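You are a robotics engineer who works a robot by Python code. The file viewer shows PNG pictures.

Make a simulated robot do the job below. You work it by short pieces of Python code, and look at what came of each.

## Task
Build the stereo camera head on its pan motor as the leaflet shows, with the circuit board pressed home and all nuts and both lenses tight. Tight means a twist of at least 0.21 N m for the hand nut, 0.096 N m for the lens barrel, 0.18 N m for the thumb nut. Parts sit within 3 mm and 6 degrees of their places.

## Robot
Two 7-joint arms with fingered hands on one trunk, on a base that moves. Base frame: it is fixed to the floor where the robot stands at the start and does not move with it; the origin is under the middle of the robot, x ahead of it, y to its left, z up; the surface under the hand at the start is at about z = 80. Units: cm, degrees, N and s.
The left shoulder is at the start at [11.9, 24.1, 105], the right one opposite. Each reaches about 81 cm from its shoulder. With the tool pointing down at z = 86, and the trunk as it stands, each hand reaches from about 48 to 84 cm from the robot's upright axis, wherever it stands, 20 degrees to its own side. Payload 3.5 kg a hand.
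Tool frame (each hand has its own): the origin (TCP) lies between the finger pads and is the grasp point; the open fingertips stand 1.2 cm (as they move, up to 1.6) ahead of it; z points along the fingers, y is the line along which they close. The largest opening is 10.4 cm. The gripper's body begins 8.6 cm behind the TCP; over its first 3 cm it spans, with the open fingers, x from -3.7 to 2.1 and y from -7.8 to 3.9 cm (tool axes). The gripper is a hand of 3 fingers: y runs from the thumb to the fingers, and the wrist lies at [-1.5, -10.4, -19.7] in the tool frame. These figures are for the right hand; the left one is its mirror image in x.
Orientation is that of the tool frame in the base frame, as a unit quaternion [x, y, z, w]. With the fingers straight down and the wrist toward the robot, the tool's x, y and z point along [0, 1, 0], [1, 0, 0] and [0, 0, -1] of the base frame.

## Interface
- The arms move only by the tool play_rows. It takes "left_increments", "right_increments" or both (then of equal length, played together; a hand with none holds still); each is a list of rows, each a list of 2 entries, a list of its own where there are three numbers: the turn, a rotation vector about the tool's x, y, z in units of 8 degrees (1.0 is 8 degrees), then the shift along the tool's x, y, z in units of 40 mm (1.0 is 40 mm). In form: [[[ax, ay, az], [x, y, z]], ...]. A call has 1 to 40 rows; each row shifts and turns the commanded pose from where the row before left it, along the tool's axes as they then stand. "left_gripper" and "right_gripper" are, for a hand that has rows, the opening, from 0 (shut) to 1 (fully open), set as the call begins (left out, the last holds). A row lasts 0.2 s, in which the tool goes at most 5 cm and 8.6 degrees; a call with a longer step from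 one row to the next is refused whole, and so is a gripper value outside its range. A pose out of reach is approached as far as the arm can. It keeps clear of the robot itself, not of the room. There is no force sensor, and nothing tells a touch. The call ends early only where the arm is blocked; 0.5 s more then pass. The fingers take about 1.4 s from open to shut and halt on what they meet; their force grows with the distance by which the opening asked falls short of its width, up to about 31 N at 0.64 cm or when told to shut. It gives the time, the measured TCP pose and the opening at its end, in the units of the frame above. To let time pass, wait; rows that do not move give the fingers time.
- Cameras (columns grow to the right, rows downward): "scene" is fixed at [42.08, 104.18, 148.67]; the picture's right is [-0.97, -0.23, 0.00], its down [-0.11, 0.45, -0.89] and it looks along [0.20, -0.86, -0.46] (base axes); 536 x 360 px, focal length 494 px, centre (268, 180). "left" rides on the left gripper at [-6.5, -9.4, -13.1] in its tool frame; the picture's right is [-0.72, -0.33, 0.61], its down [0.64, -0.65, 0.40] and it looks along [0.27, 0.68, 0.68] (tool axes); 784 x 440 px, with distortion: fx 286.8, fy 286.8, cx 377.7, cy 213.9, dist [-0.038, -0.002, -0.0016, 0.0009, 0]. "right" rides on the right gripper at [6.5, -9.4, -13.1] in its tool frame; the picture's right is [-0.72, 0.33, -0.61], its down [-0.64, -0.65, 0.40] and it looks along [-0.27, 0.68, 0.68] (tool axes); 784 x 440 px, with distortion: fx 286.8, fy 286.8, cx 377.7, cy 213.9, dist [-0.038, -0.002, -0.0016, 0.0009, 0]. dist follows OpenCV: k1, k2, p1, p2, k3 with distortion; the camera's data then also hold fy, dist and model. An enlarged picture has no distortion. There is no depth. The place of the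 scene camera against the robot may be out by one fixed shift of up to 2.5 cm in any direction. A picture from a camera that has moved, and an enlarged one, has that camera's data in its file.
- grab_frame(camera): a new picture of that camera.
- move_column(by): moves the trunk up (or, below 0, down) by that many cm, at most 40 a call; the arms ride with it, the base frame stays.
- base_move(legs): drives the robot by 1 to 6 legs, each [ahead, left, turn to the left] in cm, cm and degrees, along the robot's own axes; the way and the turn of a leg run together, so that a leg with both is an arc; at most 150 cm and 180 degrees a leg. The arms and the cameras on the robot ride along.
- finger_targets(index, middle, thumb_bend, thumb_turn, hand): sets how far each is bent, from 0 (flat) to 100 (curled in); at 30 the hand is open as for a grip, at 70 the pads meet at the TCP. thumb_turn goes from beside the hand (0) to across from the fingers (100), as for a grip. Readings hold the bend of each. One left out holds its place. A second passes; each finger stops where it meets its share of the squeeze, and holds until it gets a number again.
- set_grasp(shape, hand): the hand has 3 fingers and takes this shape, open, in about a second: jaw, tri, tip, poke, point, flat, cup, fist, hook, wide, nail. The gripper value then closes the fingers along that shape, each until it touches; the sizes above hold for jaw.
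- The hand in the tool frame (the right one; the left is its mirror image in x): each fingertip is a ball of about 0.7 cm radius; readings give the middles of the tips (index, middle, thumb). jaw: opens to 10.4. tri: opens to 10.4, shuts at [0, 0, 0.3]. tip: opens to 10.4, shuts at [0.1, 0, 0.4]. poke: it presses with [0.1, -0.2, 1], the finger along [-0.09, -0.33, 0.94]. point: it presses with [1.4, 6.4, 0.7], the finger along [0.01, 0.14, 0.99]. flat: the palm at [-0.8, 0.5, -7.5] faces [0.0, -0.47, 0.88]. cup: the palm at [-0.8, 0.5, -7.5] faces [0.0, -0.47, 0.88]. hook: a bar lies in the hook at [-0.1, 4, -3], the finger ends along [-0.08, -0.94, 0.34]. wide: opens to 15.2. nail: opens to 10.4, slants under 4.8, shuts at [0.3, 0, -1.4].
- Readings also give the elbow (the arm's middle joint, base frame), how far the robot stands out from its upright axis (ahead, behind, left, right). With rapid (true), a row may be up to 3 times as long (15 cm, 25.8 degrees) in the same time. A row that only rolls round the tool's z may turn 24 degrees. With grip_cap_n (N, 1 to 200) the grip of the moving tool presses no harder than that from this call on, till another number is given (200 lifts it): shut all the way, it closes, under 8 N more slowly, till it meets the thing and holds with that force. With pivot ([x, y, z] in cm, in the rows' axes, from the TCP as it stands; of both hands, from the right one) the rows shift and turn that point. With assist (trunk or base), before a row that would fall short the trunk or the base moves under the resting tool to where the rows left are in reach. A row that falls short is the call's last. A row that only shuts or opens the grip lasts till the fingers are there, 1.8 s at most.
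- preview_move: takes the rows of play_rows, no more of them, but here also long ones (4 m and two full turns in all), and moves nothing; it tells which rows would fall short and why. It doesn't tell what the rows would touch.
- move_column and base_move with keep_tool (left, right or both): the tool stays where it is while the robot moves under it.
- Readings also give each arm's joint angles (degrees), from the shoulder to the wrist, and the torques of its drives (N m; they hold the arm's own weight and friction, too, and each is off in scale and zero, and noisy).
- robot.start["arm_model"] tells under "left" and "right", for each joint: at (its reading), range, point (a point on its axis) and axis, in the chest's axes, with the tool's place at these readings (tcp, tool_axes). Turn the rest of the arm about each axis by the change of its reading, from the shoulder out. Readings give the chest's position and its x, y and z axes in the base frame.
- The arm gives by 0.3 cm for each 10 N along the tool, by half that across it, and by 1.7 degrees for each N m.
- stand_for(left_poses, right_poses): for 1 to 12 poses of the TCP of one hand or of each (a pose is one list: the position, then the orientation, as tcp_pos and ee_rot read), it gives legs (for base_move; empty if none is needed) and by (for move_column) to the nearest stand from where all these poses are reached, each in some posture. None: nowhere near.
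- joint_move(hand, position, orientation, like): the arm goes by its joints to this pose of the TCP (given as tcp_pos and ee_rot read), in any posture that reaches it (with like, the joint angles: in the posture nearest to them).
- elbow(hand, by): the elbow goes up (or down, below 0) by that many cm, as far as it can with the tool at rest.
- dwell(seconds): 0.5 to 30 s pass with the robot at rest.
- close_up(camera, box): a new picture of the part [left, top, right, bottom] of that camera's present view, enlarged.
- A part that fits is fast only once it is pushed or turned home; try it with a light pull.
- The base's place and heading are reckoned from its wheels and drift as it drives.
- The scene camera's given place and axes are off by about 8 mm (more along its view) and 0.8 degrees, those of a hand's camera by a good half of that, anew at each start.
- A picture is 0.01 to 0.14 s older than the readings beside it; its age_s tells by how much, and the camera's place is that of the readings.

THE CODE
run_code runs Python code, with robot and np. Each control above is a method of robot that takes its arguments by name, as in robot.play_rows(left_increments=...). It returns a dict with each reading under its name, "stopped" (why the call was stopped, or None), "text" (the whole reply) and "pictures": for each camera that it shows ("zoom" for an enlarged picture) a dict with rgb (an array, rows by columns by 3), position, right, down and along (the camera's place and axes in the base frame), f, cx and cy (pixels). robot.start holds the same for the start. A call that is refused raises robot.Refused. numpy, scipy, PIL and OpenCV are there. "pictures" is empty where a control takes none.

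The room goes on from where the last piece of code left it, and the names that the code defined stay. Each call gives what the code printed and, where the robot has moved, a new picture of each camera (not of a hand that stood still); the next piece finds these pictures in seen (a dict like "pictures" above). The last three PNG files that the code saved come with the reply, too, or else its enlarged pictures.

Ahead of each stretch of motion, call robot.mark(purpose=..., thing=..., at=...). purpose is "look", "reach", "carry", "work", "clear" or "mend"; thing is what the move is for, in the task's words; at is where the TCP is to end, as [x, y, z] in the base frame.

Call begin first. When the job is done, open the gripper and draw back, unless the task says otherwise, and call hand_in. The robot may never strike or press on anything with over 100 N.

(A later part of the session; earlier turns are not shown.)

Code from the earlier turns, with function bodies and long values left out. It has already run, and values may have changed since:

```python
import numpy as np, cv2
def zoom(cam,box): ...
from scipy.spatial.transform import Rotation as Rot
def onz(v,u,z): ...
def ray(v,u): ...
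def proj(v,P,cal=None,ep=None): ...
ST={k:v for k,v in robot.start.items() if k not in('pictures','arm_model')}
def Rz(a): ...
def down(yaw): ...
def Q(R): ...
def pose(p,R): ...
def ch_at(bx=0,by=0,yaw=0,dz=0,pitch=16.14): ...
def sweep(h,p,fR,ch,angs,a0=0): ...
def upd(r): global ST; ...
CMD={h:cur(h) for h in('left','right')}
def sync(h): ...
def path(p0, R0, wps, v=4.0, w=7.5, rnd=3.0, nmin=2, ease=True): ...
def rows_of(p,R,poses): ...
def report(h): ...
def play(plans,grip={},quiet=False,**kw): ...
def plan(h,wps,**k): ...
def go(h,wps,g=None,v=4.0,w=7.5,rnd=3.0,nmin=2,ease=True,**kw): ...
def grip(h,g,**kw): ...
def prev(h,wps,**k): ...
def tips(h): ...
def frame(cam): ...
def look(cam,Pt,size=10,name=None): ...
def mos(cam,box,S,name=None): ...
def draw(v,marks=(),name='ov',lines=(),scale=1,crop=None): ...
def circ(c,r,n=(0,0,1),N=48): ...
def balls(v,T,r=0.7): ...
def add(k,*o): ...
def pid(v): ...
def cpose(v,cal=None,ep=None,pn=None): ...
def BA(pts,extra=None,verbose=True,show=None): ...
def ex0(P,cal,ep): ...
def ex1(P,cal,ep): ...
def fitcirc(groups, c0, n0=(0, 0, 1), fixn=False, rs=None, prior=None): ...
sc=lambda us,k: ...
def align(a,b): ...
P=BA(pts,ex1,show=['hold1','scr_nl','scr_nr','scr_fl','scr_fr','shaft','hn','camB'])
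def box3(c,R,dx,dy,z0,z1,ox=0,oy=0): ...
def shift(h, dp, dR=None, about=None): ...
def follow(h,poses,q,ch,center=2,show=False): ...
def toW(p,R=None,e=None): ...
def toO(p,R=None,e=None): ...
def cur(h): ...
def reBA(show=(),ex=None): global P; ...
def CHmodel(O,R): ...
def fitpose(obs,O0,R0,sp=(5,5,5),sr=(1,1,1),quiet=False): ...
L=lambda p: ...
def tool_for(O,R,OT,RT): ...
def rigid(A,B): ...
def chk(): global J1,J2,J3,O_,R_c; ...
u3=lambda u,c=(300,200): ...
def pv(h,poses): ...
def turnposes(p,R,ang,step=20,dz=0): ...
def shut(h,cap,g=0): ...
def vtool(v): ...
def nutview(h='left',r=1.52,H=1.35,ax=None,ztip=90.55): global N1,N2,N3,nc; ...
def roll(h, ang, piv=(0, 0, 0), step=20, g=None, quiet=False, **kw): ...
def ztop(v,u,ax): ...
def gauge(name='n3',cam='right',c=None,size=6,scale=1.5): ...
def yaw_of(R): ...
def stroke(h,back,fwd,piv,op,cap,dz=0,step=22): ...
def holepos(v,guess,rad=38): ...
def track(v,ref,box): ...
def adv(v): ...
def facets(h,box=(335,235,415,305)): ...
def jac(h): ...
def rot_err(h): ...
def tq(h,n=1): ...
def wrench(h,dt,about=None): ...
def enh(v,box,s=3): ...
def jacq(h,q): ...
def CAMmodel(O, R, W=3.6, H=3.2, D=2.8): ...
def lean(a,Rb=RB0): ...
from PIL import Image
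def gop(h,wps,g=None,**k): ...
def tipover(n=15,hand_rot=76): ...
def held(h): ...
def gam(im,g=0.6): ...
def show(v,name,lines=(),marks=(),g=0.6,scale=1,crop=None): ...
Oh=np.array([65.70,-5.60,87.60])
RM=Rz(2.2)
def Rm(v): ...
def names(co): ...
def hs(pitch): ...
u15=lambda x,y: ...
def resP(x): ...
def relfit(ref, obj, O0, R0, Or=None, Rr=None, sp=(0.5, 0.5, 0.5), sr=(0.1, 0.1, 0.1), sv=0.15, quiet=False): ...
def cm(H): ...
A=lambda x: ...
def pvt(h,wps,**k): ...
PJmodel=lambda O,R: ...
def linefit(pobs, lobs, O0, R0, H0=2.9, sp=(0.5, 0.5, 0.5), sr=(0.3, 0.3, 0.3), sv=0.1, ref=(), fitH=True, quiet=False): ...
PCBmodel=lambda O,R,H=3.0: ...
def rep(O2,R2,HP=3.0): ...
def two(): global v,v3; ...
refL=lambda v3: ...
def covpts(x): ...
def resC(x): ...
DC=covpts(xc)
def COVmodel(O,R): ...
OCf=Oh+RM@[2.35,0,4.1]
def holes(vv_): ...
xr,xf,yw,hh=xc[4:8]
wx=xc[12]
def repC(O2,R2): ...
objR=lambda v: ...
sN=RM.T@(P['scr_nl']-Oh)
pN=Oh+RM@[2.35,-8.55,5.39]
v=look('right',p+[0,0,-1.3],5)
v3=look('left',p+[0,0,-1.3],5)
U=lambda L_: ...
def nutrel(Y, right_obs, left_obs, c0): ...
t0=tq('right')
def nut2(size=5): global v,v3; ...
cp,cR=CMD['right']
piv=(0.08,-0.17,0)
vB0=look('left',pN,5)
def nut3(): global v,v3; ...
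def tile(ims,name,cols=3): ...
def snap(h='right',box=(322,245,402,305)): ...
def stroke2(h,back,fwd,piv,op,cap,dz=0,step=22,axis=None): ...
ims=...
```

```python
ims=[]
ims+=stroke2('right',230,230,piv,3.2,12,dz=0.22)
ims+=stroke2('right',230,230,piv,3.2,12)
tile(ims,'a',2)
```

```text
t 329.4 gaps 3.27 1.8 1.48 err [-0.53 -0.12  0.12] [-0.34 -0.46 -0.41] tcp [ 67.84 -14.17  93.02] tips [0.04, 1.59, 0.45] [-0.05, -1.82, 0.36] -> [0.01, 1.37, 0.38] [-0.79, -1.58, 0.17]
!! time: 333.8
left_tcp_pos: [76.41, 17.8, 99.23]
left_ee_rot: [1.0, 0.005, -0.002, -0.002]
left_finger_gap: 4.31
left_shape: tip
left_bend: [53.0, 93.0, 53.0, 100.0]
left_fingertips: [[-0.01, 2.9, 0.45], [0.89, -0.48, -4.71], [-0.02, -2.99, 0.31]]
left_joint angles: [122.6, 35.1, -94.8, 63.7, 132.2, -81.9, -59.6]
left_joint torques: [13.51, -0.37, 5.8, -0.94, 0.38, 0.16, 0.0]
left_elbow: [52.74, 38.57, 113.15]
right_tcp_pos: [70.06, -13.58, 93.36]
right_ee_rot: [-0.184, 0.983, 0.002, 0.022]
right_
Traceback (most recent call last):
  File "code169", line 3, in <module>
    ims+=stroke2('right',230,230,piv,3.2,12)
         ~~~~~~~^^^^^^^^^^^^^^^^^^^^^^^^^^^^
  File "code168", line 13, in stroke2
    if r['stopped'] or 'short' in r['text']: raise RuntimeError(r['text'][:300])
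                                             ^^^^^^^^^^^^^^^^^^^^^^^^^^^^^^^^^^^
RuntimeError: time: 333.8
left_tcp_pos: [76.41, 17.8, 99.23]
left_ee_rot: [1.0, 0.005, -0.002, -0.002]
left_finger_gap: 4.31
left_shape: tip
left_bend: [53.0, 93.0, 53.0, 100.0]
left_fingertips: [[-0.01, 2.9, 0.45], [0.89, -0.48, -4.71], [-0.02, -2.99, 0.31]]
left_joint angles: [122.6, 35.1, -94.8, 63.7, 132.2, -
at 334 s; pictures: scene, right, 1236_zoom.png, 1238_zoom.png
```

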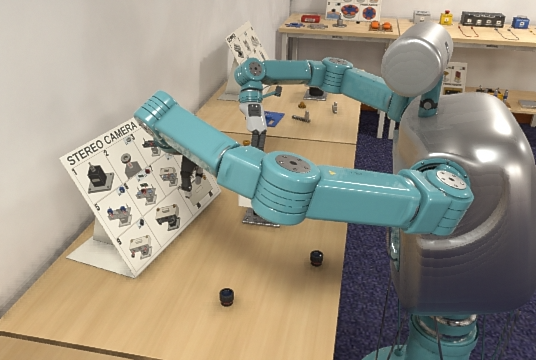

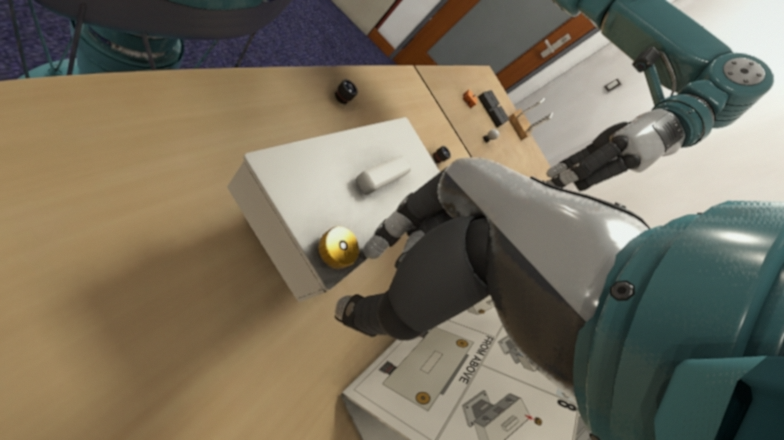

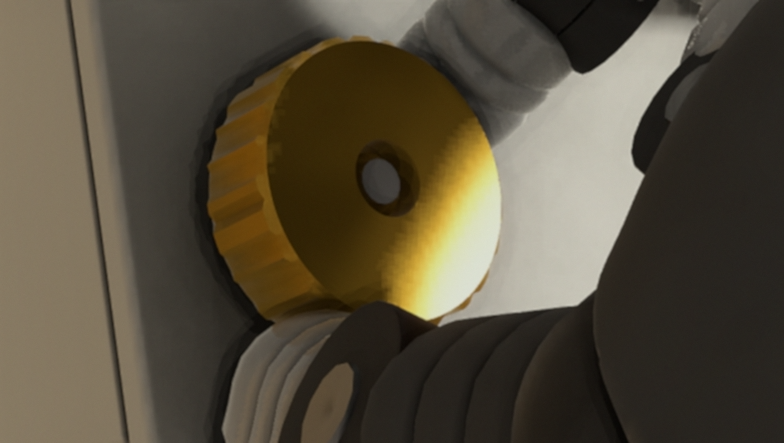

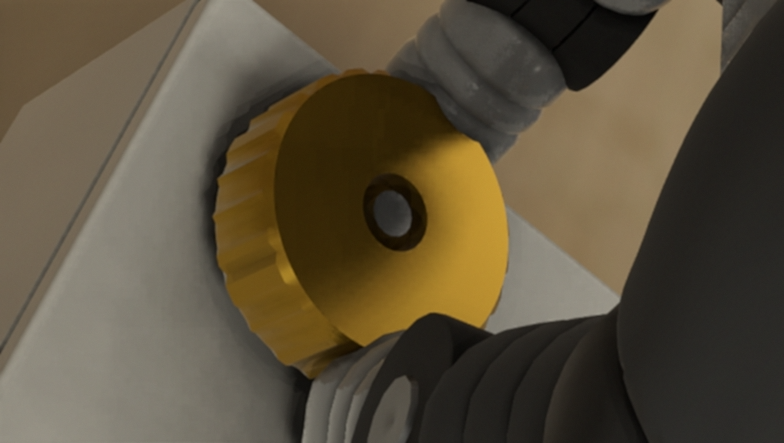

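```python
print(ST['text'][500:2000]);print(ST['stopped'])
sync('right');print(cur('right')[0],yaw_of(cur('right')[1]),tips('right'))
v=look('right',pN,7);show(v,'a',g=.8,scale=1.5)
v3=look('left',Oh+[0,0,4],22);show(v3,'b',g=.8,scale=1.5,lines=COVmodel(OCf,RM),marks=[P[k] for k in ['scr_nl','scr_fl']])
v4=look('left',pN,5);show(v4,'c',g=.8,scale=1.5);
```

```text
finger_gap: 3.12
right_shape: tip
right_bend: [57.0, 93.0, 59.0, 100.0]
right_fingertips: [[0.14, 2.36, 0.39], [-0.88, -0.4, -4.64], [0.0, -2.49, 0.28]]
right_joint angles: [113.0, 37.5, -87.9, 81.5, 127.8, -80.6, -68.2]
right_joint torques: [14.33, 0.45, 5.86, 0.53, 0.59, 0.29, 0.15]
right_elbow: [52.81, -40.11, 109.13]
right joints allow a turn about the tool's z of: [240.0, -110.0]
trunk travel left (down, up): [-15.8, 59.6]
robot x, y, heading: [15.56, 0.0, -0.0]
stands out: [66.9, 24.0, 45.5, 46.8]
chest position: [25.43, -0.01, 106.36]
chest axes: [[0.9633, -0.0018, -0.2684], [0.0021, 1.0, 0.001], [0.2684, -0.0015, 0.9633]]
stopped in row 12 (right hand): the arm was blocked; the commanded pose is now the measured one
stopped in row 12 (right hand): the arm was blocked; the commanded pose is now the measured one
[ 70.11 -13.71  93.36] 111.14874835285552 [[ 69.14 -11.56  92.95]
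 [ 70.87 -13.82  98.04]
 [ 71.02 -16.03  93.09]]
at 334 s; pictures: a.png, b.png, c.png
```

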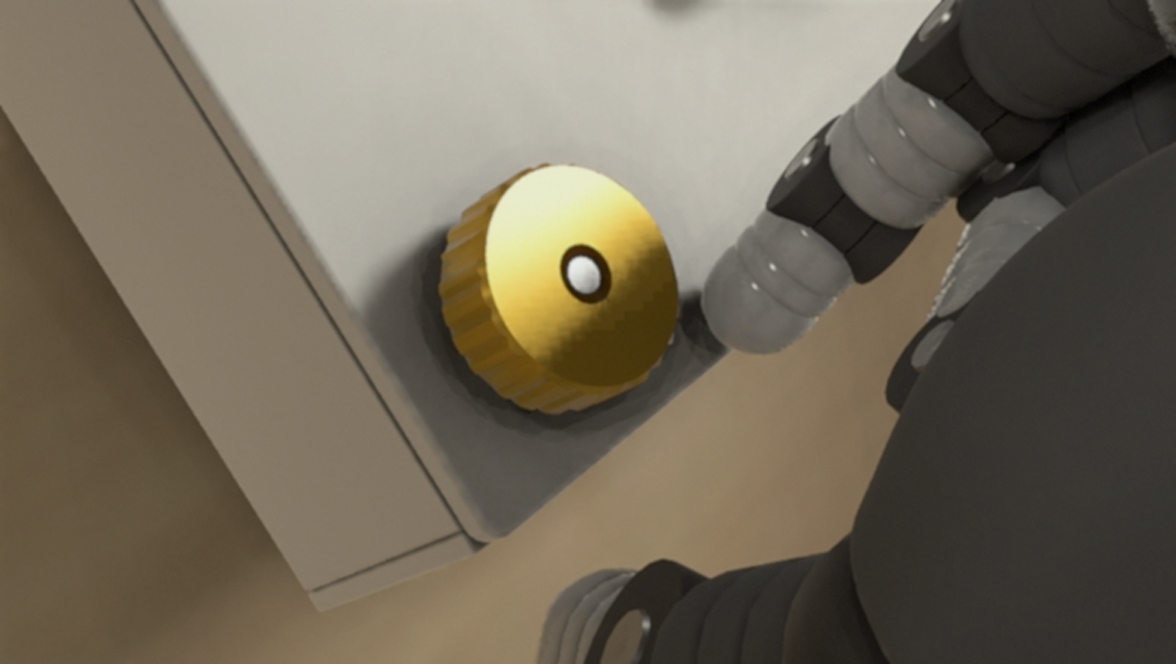

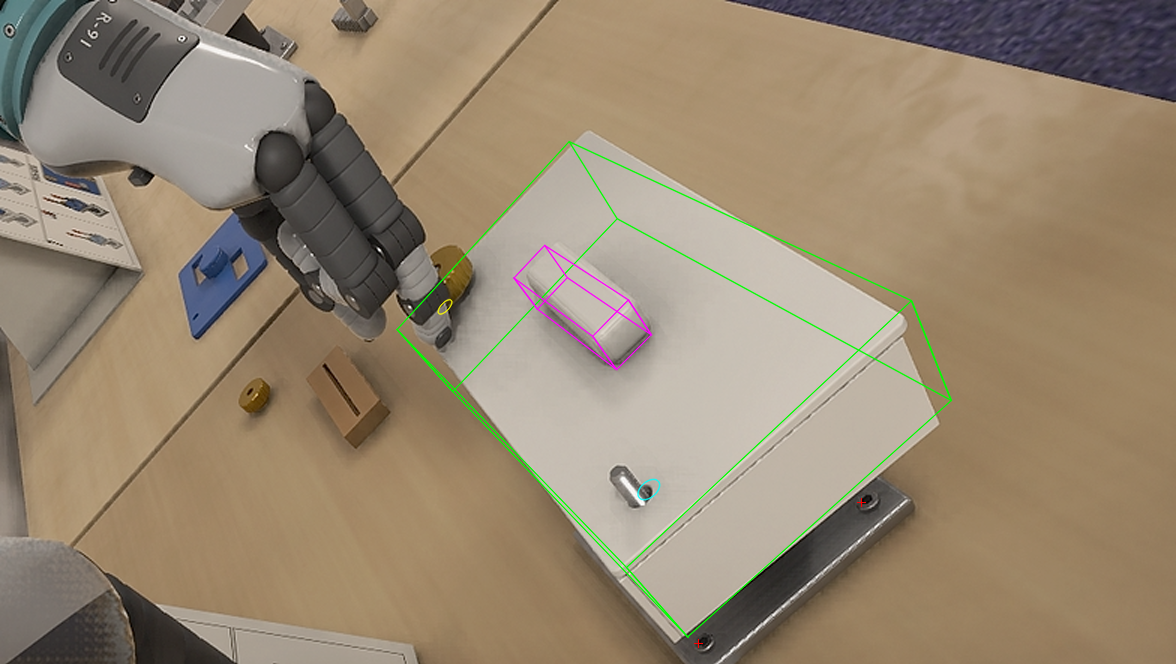

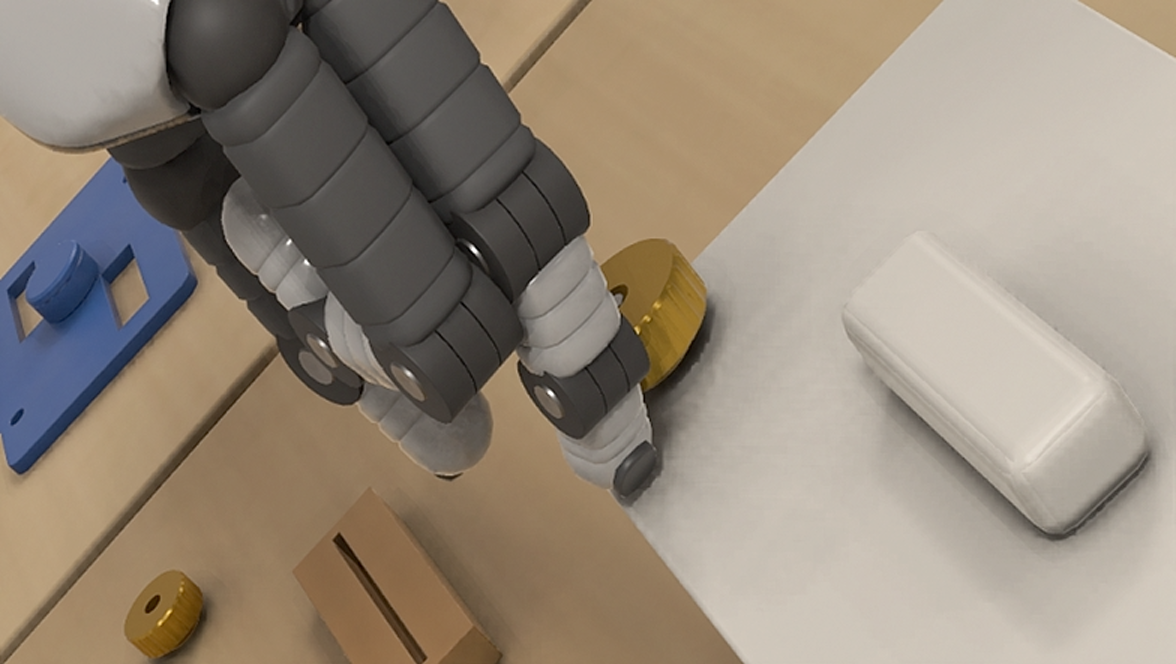

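```python
v5=look('scene',Oh+[0,0,0],20);show(v5,'a',g=.8,scale=1.5,lines=COVmodel(OCf,RM),marks=[P[k] for k in ['scr_nl','scr_fl']])
v6=mos('right',[215,105,455,310],4);show(v6,'b',g=.8,lines=COVmodel(OCf,RM))
ref=[(v3,u15(868,501),sN),(v3,u15(705,642),RM.T@(P['scr_fl']-Oh))]
obj=[(v3,u15(587,129),DC['fB']),(v3,u15(909,323),DC['fA']),(v3,u15(616,574),DC['rA']),(v3,u15(939,423),(wx,yw-.03,-hh)),(v3,u15(618,471),(0,8.55,1.29)),(v3,u15(682,636),(xr-.03,yw-.03,-hh))]
O2,R2,sh=relfit(ref,obj,OCf,RM,sp=(.5,.5,.05),sr=(.002,.002,.1));repC(O2,R2)
print('shaft axis by the cover',O2+R2@[-2.35,0,0])
```

```text
res [0.01 0.01 0.05 0.11 0.01 0.02 0.1  0.19] shifts [[-0.21  0.01 -0.19]] sd [0.04 0.06 0.05] [0.1  0.11 0.12]
origin [ 2.33 -0.23  4.08] holes [2.79 8.31 4.06] [ 1.86 -8.76  4.11] rot [-0.16  0.06 -3.09]
shaft axis by the cover [65.68 -5.7  91.68]
at 334 s; pictures: a.png, b.png
```

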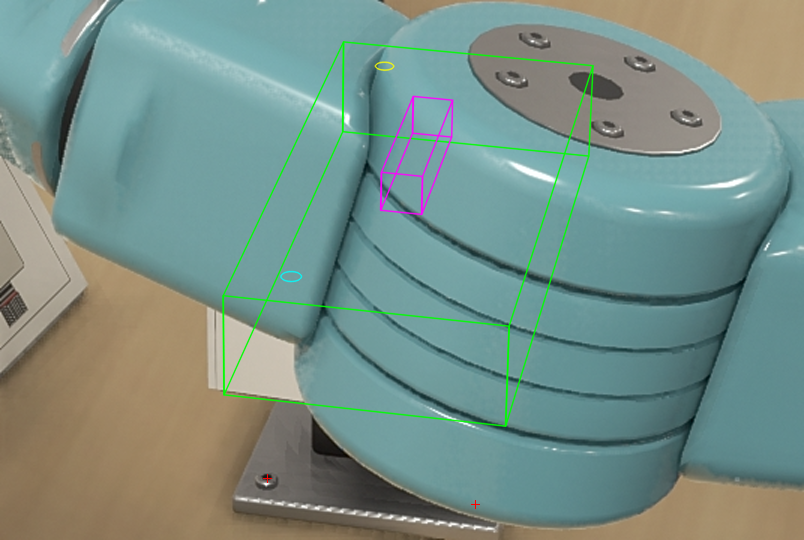

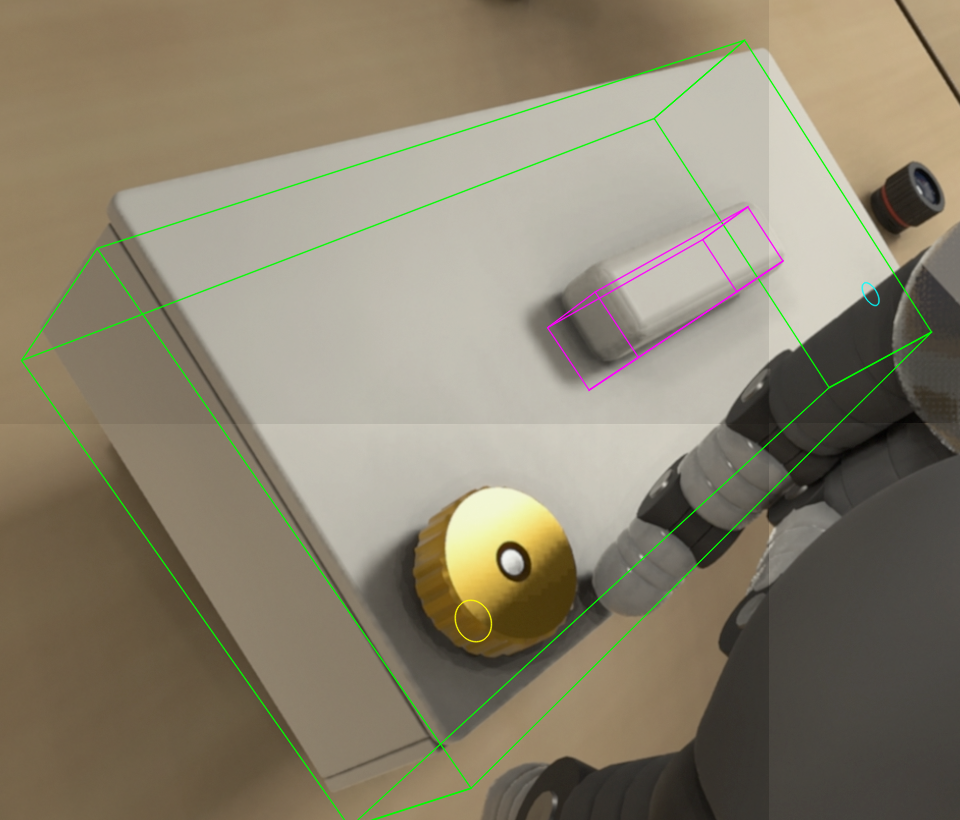

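```python
RM=Rz(-0.8);Oh=A([65.68,-5.62,87.6]);OCf=Oh+RM@[2.35,0,4.1]
pt_,Rt_=vtool(v6);q=onz(v6,(512,562),92.92);print(q,pt_,cur('right')[0],Oh+RM@[2.35,-8.55,5.39])
pN=A([(q[0]+67.91)/2,(q[1]-14.2)/2,92.95])
cp,cR=CMD['right']
Rn=down(70)
tg=pN+[0.12,0.03,0.05]-Rn@[0.0,-0.17,0]
robot.mark(purpose='mend',thing='thumb nut',at=tg.tolist())
gop('right',[(cp+[0,0,1.3],cR),(tg+[0,0,1.5],Rn),(tg,Rn)],g=3.6,v=1.2,w=7,rnd=0.6)
v=look('right',pN,5);show(v,'a',g=.8,scale=1.5,lines=[circ(pN,1.24)]+balls(v,tips('right')))
v3=look('left',pN,5);show(v3,'b',g=.8,scale=1.5);print(ST['right_fingertips'])
```

```text
[ 67.87 -13.71  92.92] [ 70.11 -13.8   93.41] [ 70.11 -13.71  93.36] [ 67.91 -14.2   92.99]
right t 336.9 tcp [ 68.08 -13.46  93.19] meas-cmd [0.01 0.3  0.19] [ 0.39 -0.42  0.14] gap 3.47 q [123.  50. -99. 107. 112. -54. -18.] stopped None
[[-0.04, 2.4, 0.41], [-0.88, -0.4, -4.64], [-0.01, -2.57, 0.33]]
at 337 s; pictures: scene, right, a.png, b.png
```

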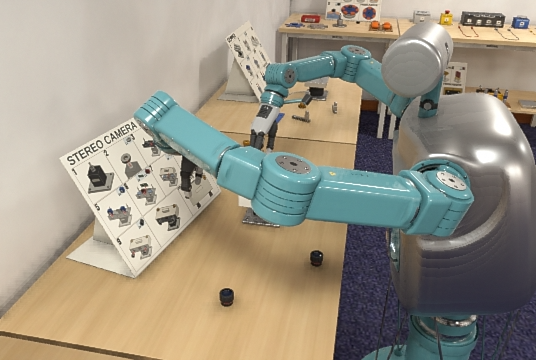

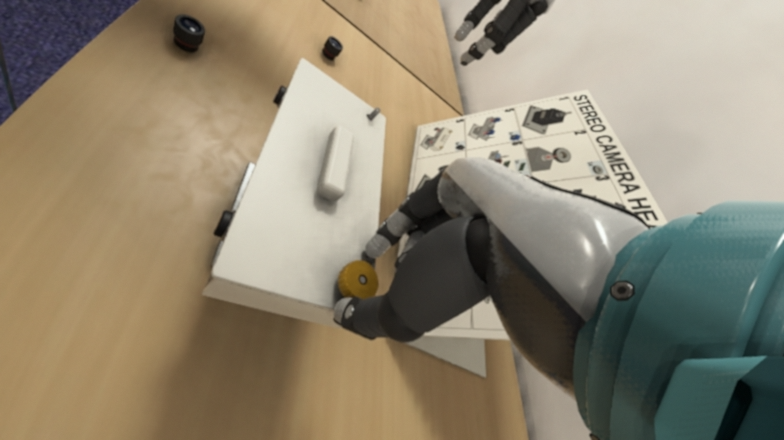

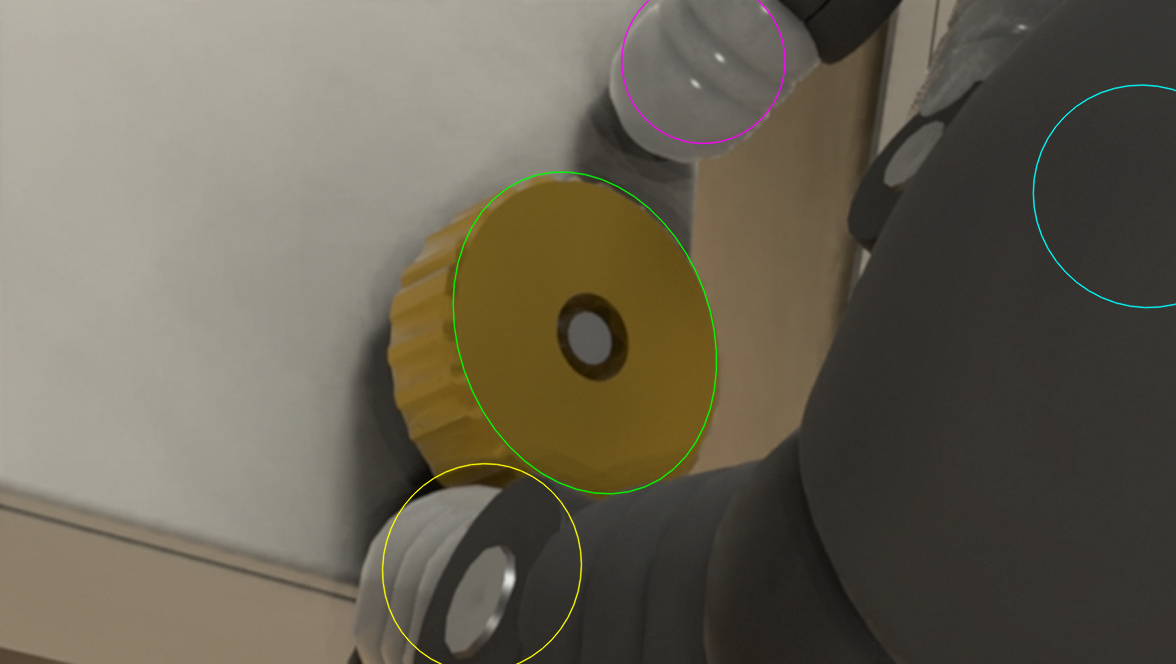

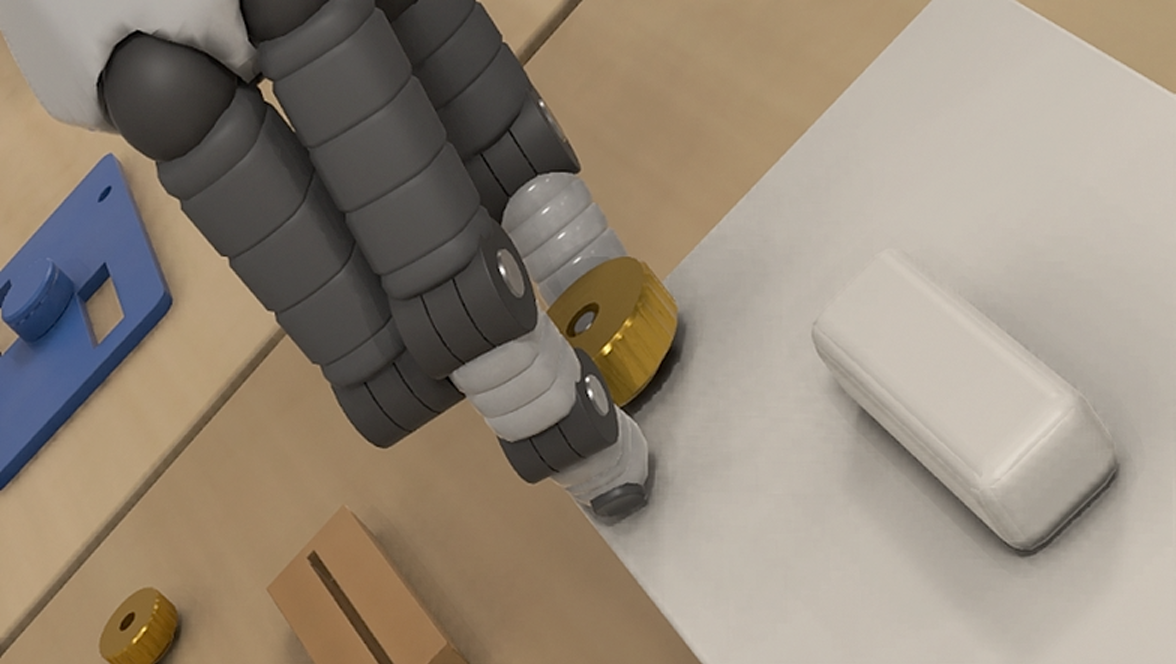

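```python
def nut_in_tool(v,u,dz=0.1):
    pt_,Rt_=vtool(v);o,d=ray(v,u);n=Rt_[:,2];q=o+d*((pt_+dz*n-o)@n)/(d@n);return Rt_.T@(q-pt_)
nt=nut_in_tool(v,u15(592,337),0.12);print(nt)
cp,cR=CMD['right']
robot.mark(purpose='work',thing='thumb nut',at=cp.tolist())
play({'right':[(cp+cR@[nt[0],nt[1]+0.17,0.05],cR)]},quiet=True)
shut('right',17);ims=[snap()];t1=tq('right')
piv=(0,-0.17,0)
for k in range(2):
    r=roll('right',18,piv,step=6);ims.append(snap());print(ST['right_fingertips'],tq('right'))
    wrench('right',tq('right')-t1,about=pN)
tile(ims,'a')
```

```text
[-0.04 -0.39  0.12]
right t 339.4 tcp [ 68.31 -13.86  93.03] meas-cmd [0.28 0.12 0.08] [ 0.5  -0.44  0.03] gap 1.62 q [123.  51. -99. 107. 112. -55. -18.] stopped None
[[-0.03, 1.24, 0.35], [-0.75, -0.43, -5.29], [-0.1, -1.97, 0.32]]
right t 340.6 tcp [ 68.31 -14.03  93.04] meas-cmd [ 0.23 -0.02  0.09] [ 0.32 -0.47  0.03] gap 1.56 q [ 127.   52. -103.  114.   97.  -51.   11.] stopped None
[[0.06, 1.19, 0.47], [-0.82, -0.25, -5.82], [-0.42, -1.86, 0.29]] [ 9.1  -1.97  3.66  1.43  0.68  0.28  0.3 ]
F [ 1.34  5.26 -3.75] M [-0.02 -0.06 -0.04] twist about tool z 0.04 +- 0.10 res [-0.04  0.05  0.07  0.13 -0.06 -0.    0.  ]
right t 341.8 tcp [ 68.48 -14.16  93.04] meas-cmd [ 0.37 -0.11  0.09] [ 0.34 -0.57  0.  ] gap 1.52 q [ 130.   51. -106.  120.   82.  -55.   41.] stopped None
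[[0.06, 1.19, 0.47], [-0.82, -0.25, -5.82], [0.03, -1.9, 0.36]] [ 8.09 -3.32  4.52  2.02  1.27  1.57  0.47]
F [ 2.31 10.55 -5.17] M [0.14 0.07 0.2 ] twist about tool z -0.20 +- 0.09 res [-0.47  0.42  0.28 -0.12  0.07  0.05 -0.01]
at 342 s; pictures: scene, right, a.png
```

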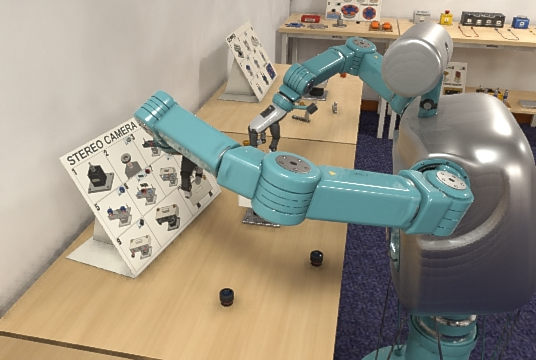

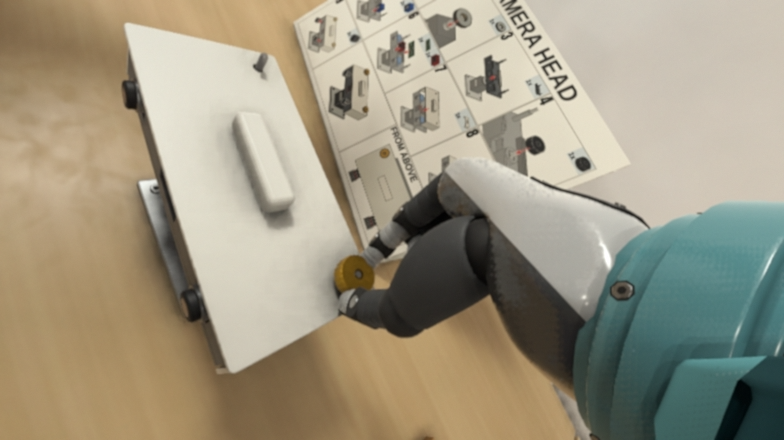

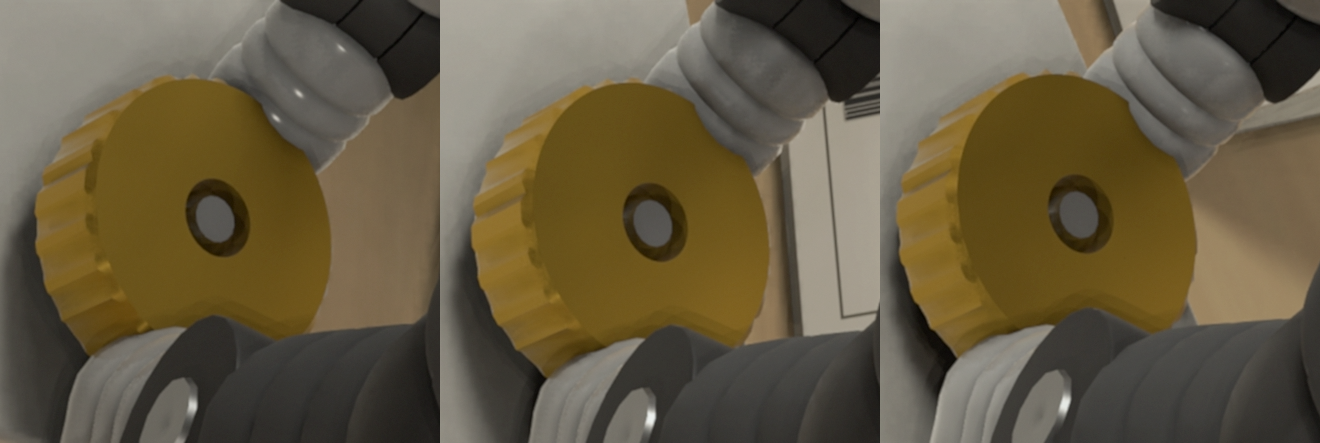

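```python
vL1=look('left',pN,5)
t1=tq('right');f1=ST['right_fingertips']
grip('right',3.4)
t2=tq('right');print(t1,t2)
wrench('right',t1-t2,about=pN)
v=look('right',pN,5);show(v,'a',g=.8,scale=1.5,lines=[circ(pN,1.24)])
vL2=look('left',pN,5)
def lcrop(vv_):
    u=proj(vv_,pN)[0].astype(int);return cv2.resize(gam(vv_['rgb'],.7)[u[1]-80:u[1]+80,u[0]-80:u[0]+80],None,fx=3,fy=3,interpolation=cv2.INTER_CUBIC)
tile([lcrop(v4),lcrop(v3),lcrop(vL1),lcrop(vL2)],'b',2)
```

```text
right t 343.3 tcp [ 68.35 -13.84  93.1 ] meas-cmd [0.24 0.21 0.15] [ 0.45 -0.37  0.  ] gap 3.92 q [ 130.   50. -106.  120.   82.  -55.   42.] stopped None
[ 8.09 -3.32  4.52  2.02  1.27  1.57  0.47] [ 9.02 -1.15  3.67 -0.2   0.31  0.08  0.11]
F [-2.31  7.63 -1.31] M [ 0.1  -0.05 -0.  ] twist about tool z 0.00 +- 0.09 res [-0.15  0.45  0.02  0.15 -0.04  0.06  0.  ]
at 343 s; pictures: scene, right, a.png, b.png
```

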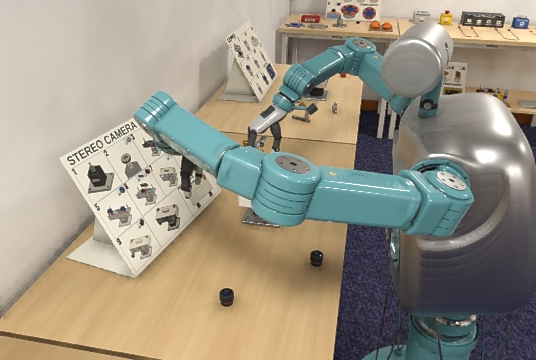

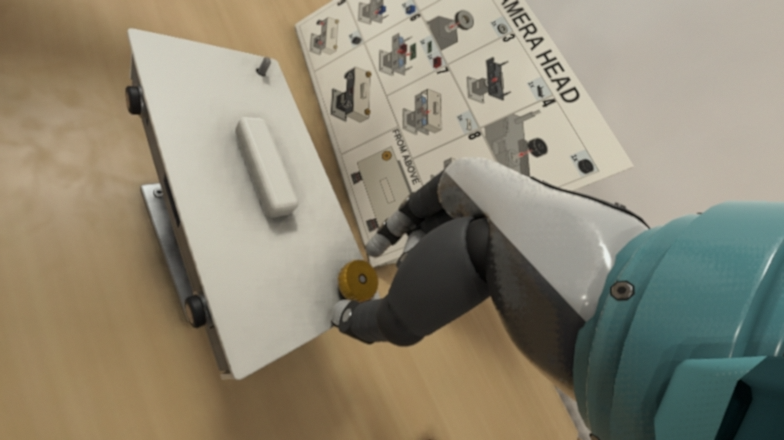

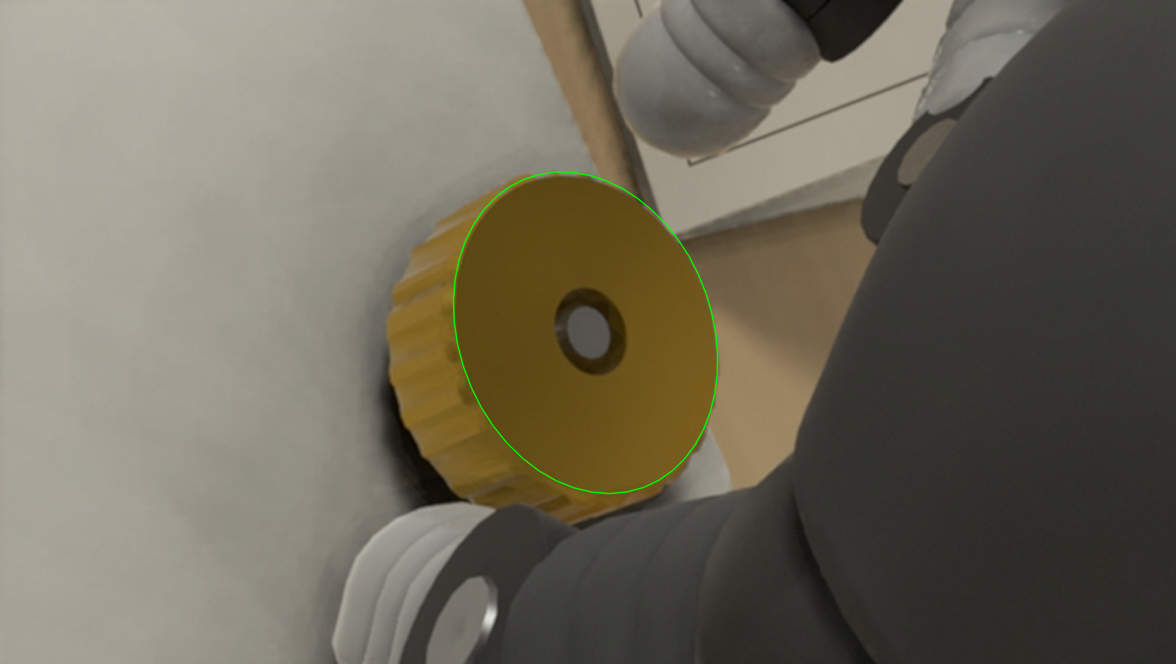

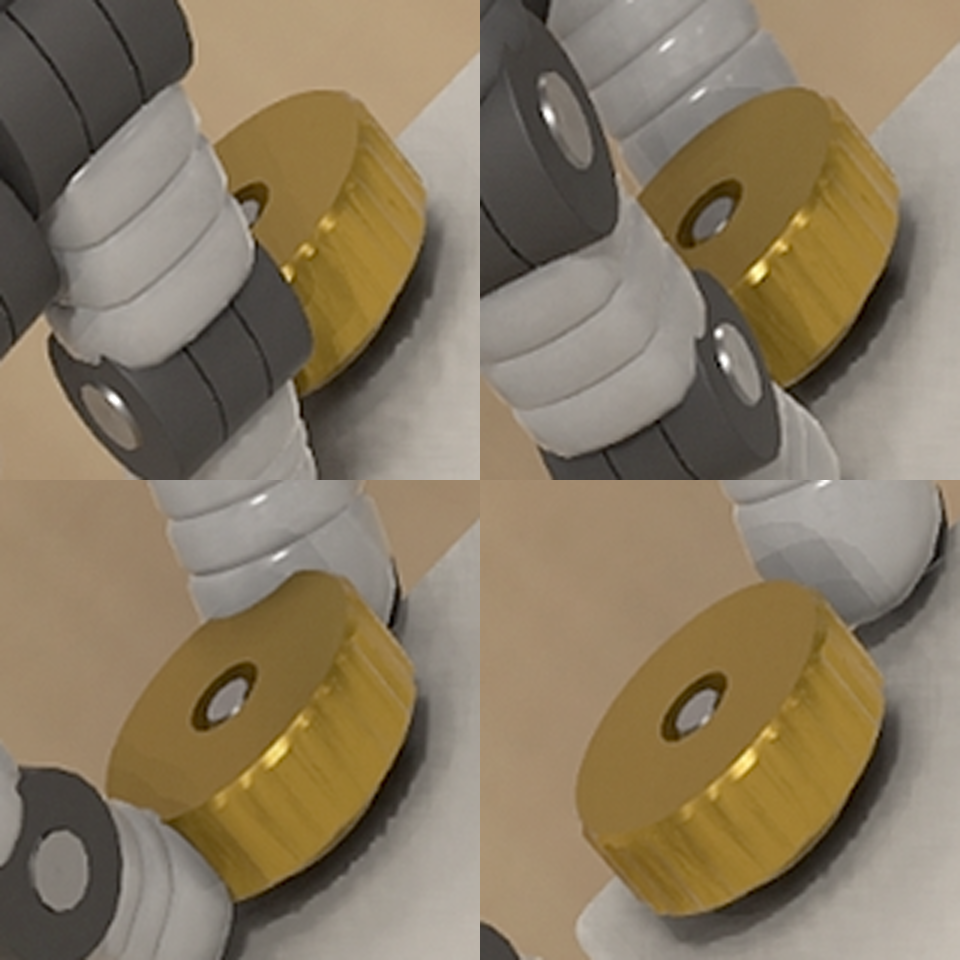

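```python
def rl(h='right'):
    p,R=cur(h);return np.degrees(Rot.from_matrix(CMD[h][1].T@R).as_rotvec())[2],CMD[h][1].T@(p-CMD[h][0])
nt=nut_in_tool(v,u15(590,332),0.08);print(nt,rl())
cp,cR=CMD['right']
play({'right':[(cp+cR@[nt[0]+0.05,nt[1]+0.2,0.0],cR)]},quiet=True)
shut('right',15);ims=[snap()];print(rl(),tq('right'))
for k in range(3):
    r=roll('right',9,piv,step=5,quiet=True);ims.append(snap());f=ST['right_fingertips'];print(f[0],f[2],rl(),tq('right'))
tile(ims,'a',2)
```

```text
[ 0.01 -0.39  0.08] (np.float64(-0.0004152089994670516), array([ 0.04,  0.31, -0.15]))
right t 345.2 tcp [ 67.95 -13.97  93.13] meas-cmd [0.03 0.13 0.18] [ 0.2  -0.11 -0.1 ] gap 2.35 q [ 131.   51. -106.  121.   82.  -56.   42.] stopped None
[[-0.04, 1.99, 0.39], [-0.88, -0.31, -4.73], [0.03, -2.09, 0.4]]
(np.float64(0.10075693396497144), array([ 0.09,  0.1 , -0.18])) [ 8.26 -1.41  2.87 -0.84 -0.46  0.42  0.07]
[0.06, 1.51, 0.34] [-0.34, -1.9, 0.3] (np.float64(-0.016276092245060565), array([0.05, 0.01, 0.  ])) [ 9.2  -1.67  3.93 -0.73 -0.41  0.67  0.22]
[0.06, 1.51, 0.34] [-0.15, -1.89, 0.21] (np.float64(-0.21007941135436844), array([0.03, 0.02, 0.  ])) [ 9.28 -0.26  3.78 -1.12 -0.64  0.42  0.22]
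[0.01, 1.47, 0.29] [-0.34, -1.85, 0.25] (np.float64(-0.49177568489457335), array([ 0.13,  0.16, -0.09])) [ 8.44 -0.26  4.11 -1.43 -0.42  0.69  0.39]
at 348 s; pictures: scene, right, a.png
```

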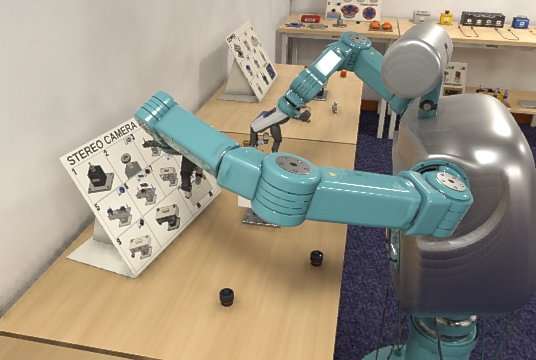

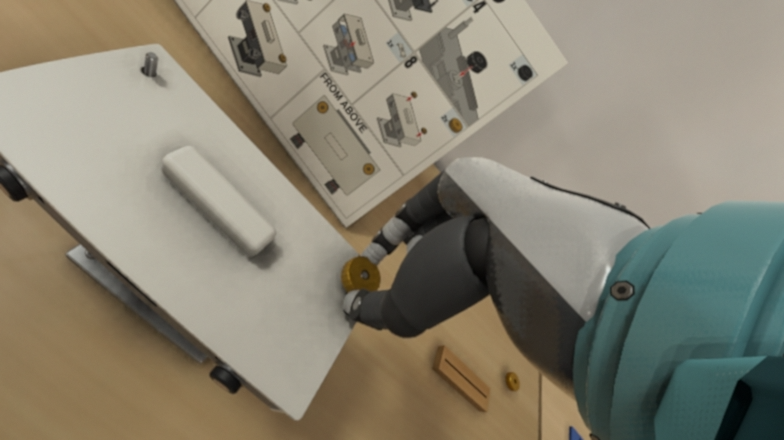

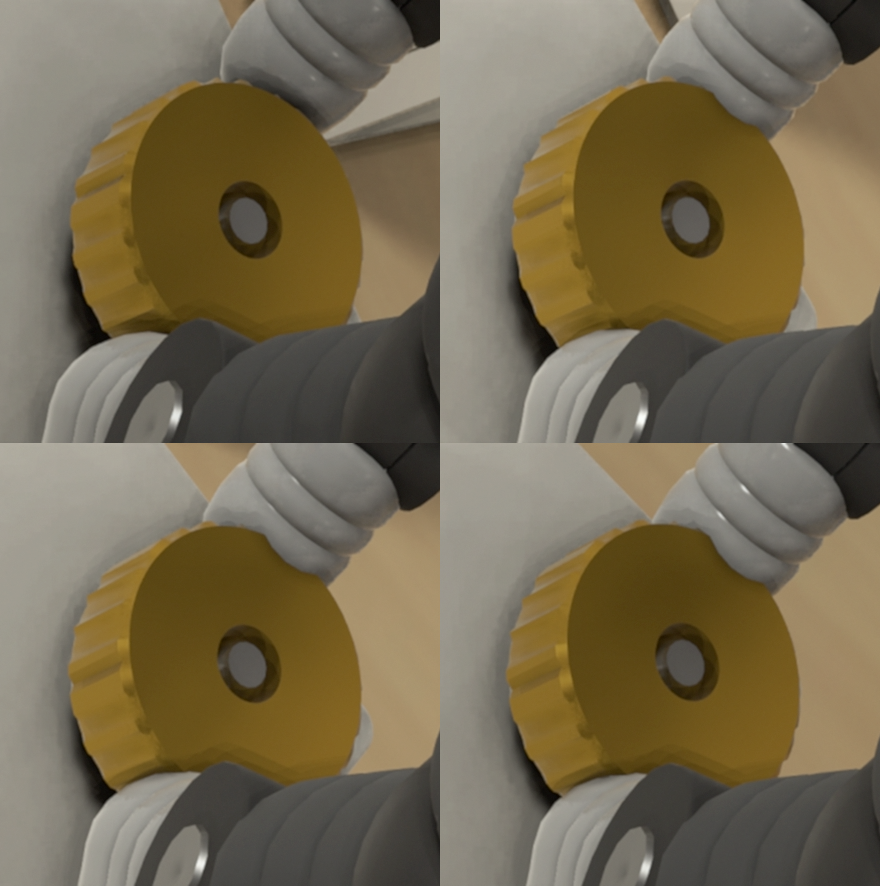

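```python
ims=[snap()]
for k in range(2):
    r=roll('right',7,piv,step=5,quiet=True);ims.append(snap());f=ST['right_fingertips'];print(f[0],f[2],rl(),tq('right'))
t1=tq('right')
grip('right',3.3,quiet=True);t2=tq('right');print(rl(),t2);ims.append(snap())
wrench('right',t1-t2,about=pN)
tile(ims,'a',2)
```

```text
[0.01, 1.47, 0.29] [-0.1, -1.89, 0.34] (np.float64(-0.27403692321018), array([-0.03, -0.01, -0.09])) [ 8.92 -1.17  4.35 -1.56 -0.69  0.88  0.37]
[-0.03, 1.48, 0.33] [0.15, -1.91, 0.25] (np.float64(-0.30259001022901383), array([-0.25,  0.11, -0.05])) [ 9.25 -0.21  3.89 -0.87 -0.7   0.71  0.34]
(np.float64(-0.14083807877966473), array([ 0.22,  0.16, -0.06])) [ 9.35 -0.23  3.74 -0.47  0.07  0.31  0.09]
F [ 3.53  2.01 -1.63] M [ 0.03 -0.18 -0.11] twist about tool z 0.11 +- 0.09 res [-0.07  0.26 -0.04  0.44 -0.15 -0.01  0.01]
at 351 s; pictures: scene, right, a.png
```

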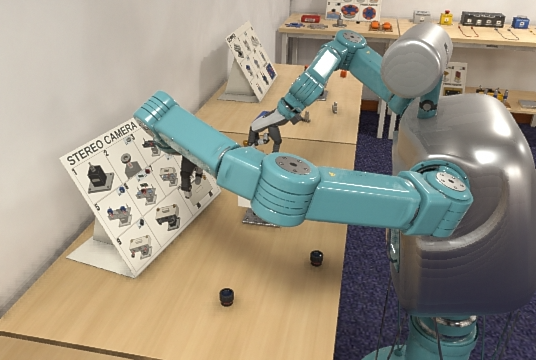

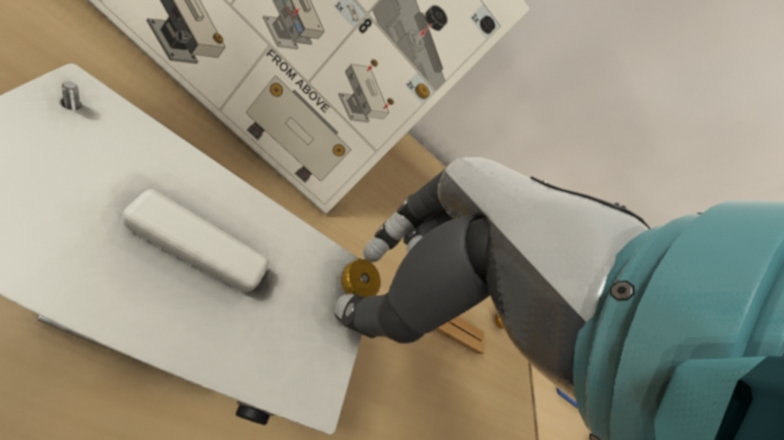

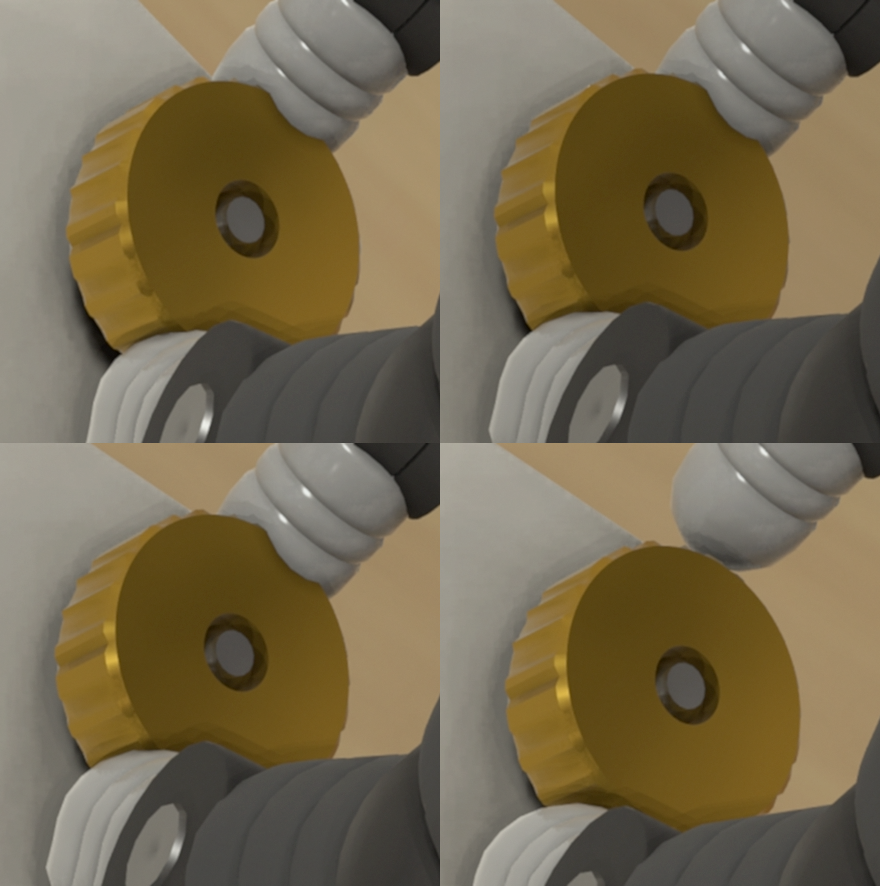

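```python
cp,cR=CMD['right']
gop('right',[(cp+[0,0,1.2],down(25))],v=1,w=7.8)
r=upd(robot.set_grasp(shape='tri',hand='right'));print(ST['right_fingertips'])
grip('right',3.5);print(ST['right_fingertips'])
v=look('right',pN,7);show(v,'a',g=.8,scale=1.5,lines=[circ(pN+[0,0,.08],1.24)]+balls(v,tips('right')))
Jm,RR=jac('right');print(np.c_[Jm[:,:3]@RR,Jm[:,3:]@RR])
```

```text
right t 352.8 tcp [ 68.09 -14.07  94.15] meas-cmd [0.14 0.15 0.  ] [ 0.26 -0.44  0.27] gap 3.22 q [ 132.   49. -106.  122.   78.  -60.   54.] stopped None
[[0.79, 5.79, 0.34], [-0.94, 5.2, 0.37], [-0.05, -5.9, 0.17]]
right t 355.8 tcp [ 68.08 -14.08  94.15] meas-cmd [0.13 0.14 0.  ] [ 0.26 -0.44  0.11] gap 3.22 q [ 132.   49. -106.  122.   78.  -60.   54.] stopped None
[[0.76, 2.4, 0.36], [-0.97, 2.24, 0.37], [0.0, -2.16, 0.24]]
[[-0.05  0.11 -0.41 -0.9  -0.43 -0.  ]
 [-0.32 -0.05 -0.05 -0.19  0.4   0.89]
 [ 0.15  0.14 -0.37 -0.93  0.21 -0.3 ]
 [ 0.27 -0.24  0.11  0.27 -0.15 -0.95]
 [ 0.13 -0.14  0.06  0.7   0.7   0.09]
 [ 0.18  0.11 -0.07 -0.59  0.65 -0.49]
 [ 0.04  0.01 -0.01  0.    0.6   0.8 ]]
at 356 s; pictures: scene, right, a.png
```

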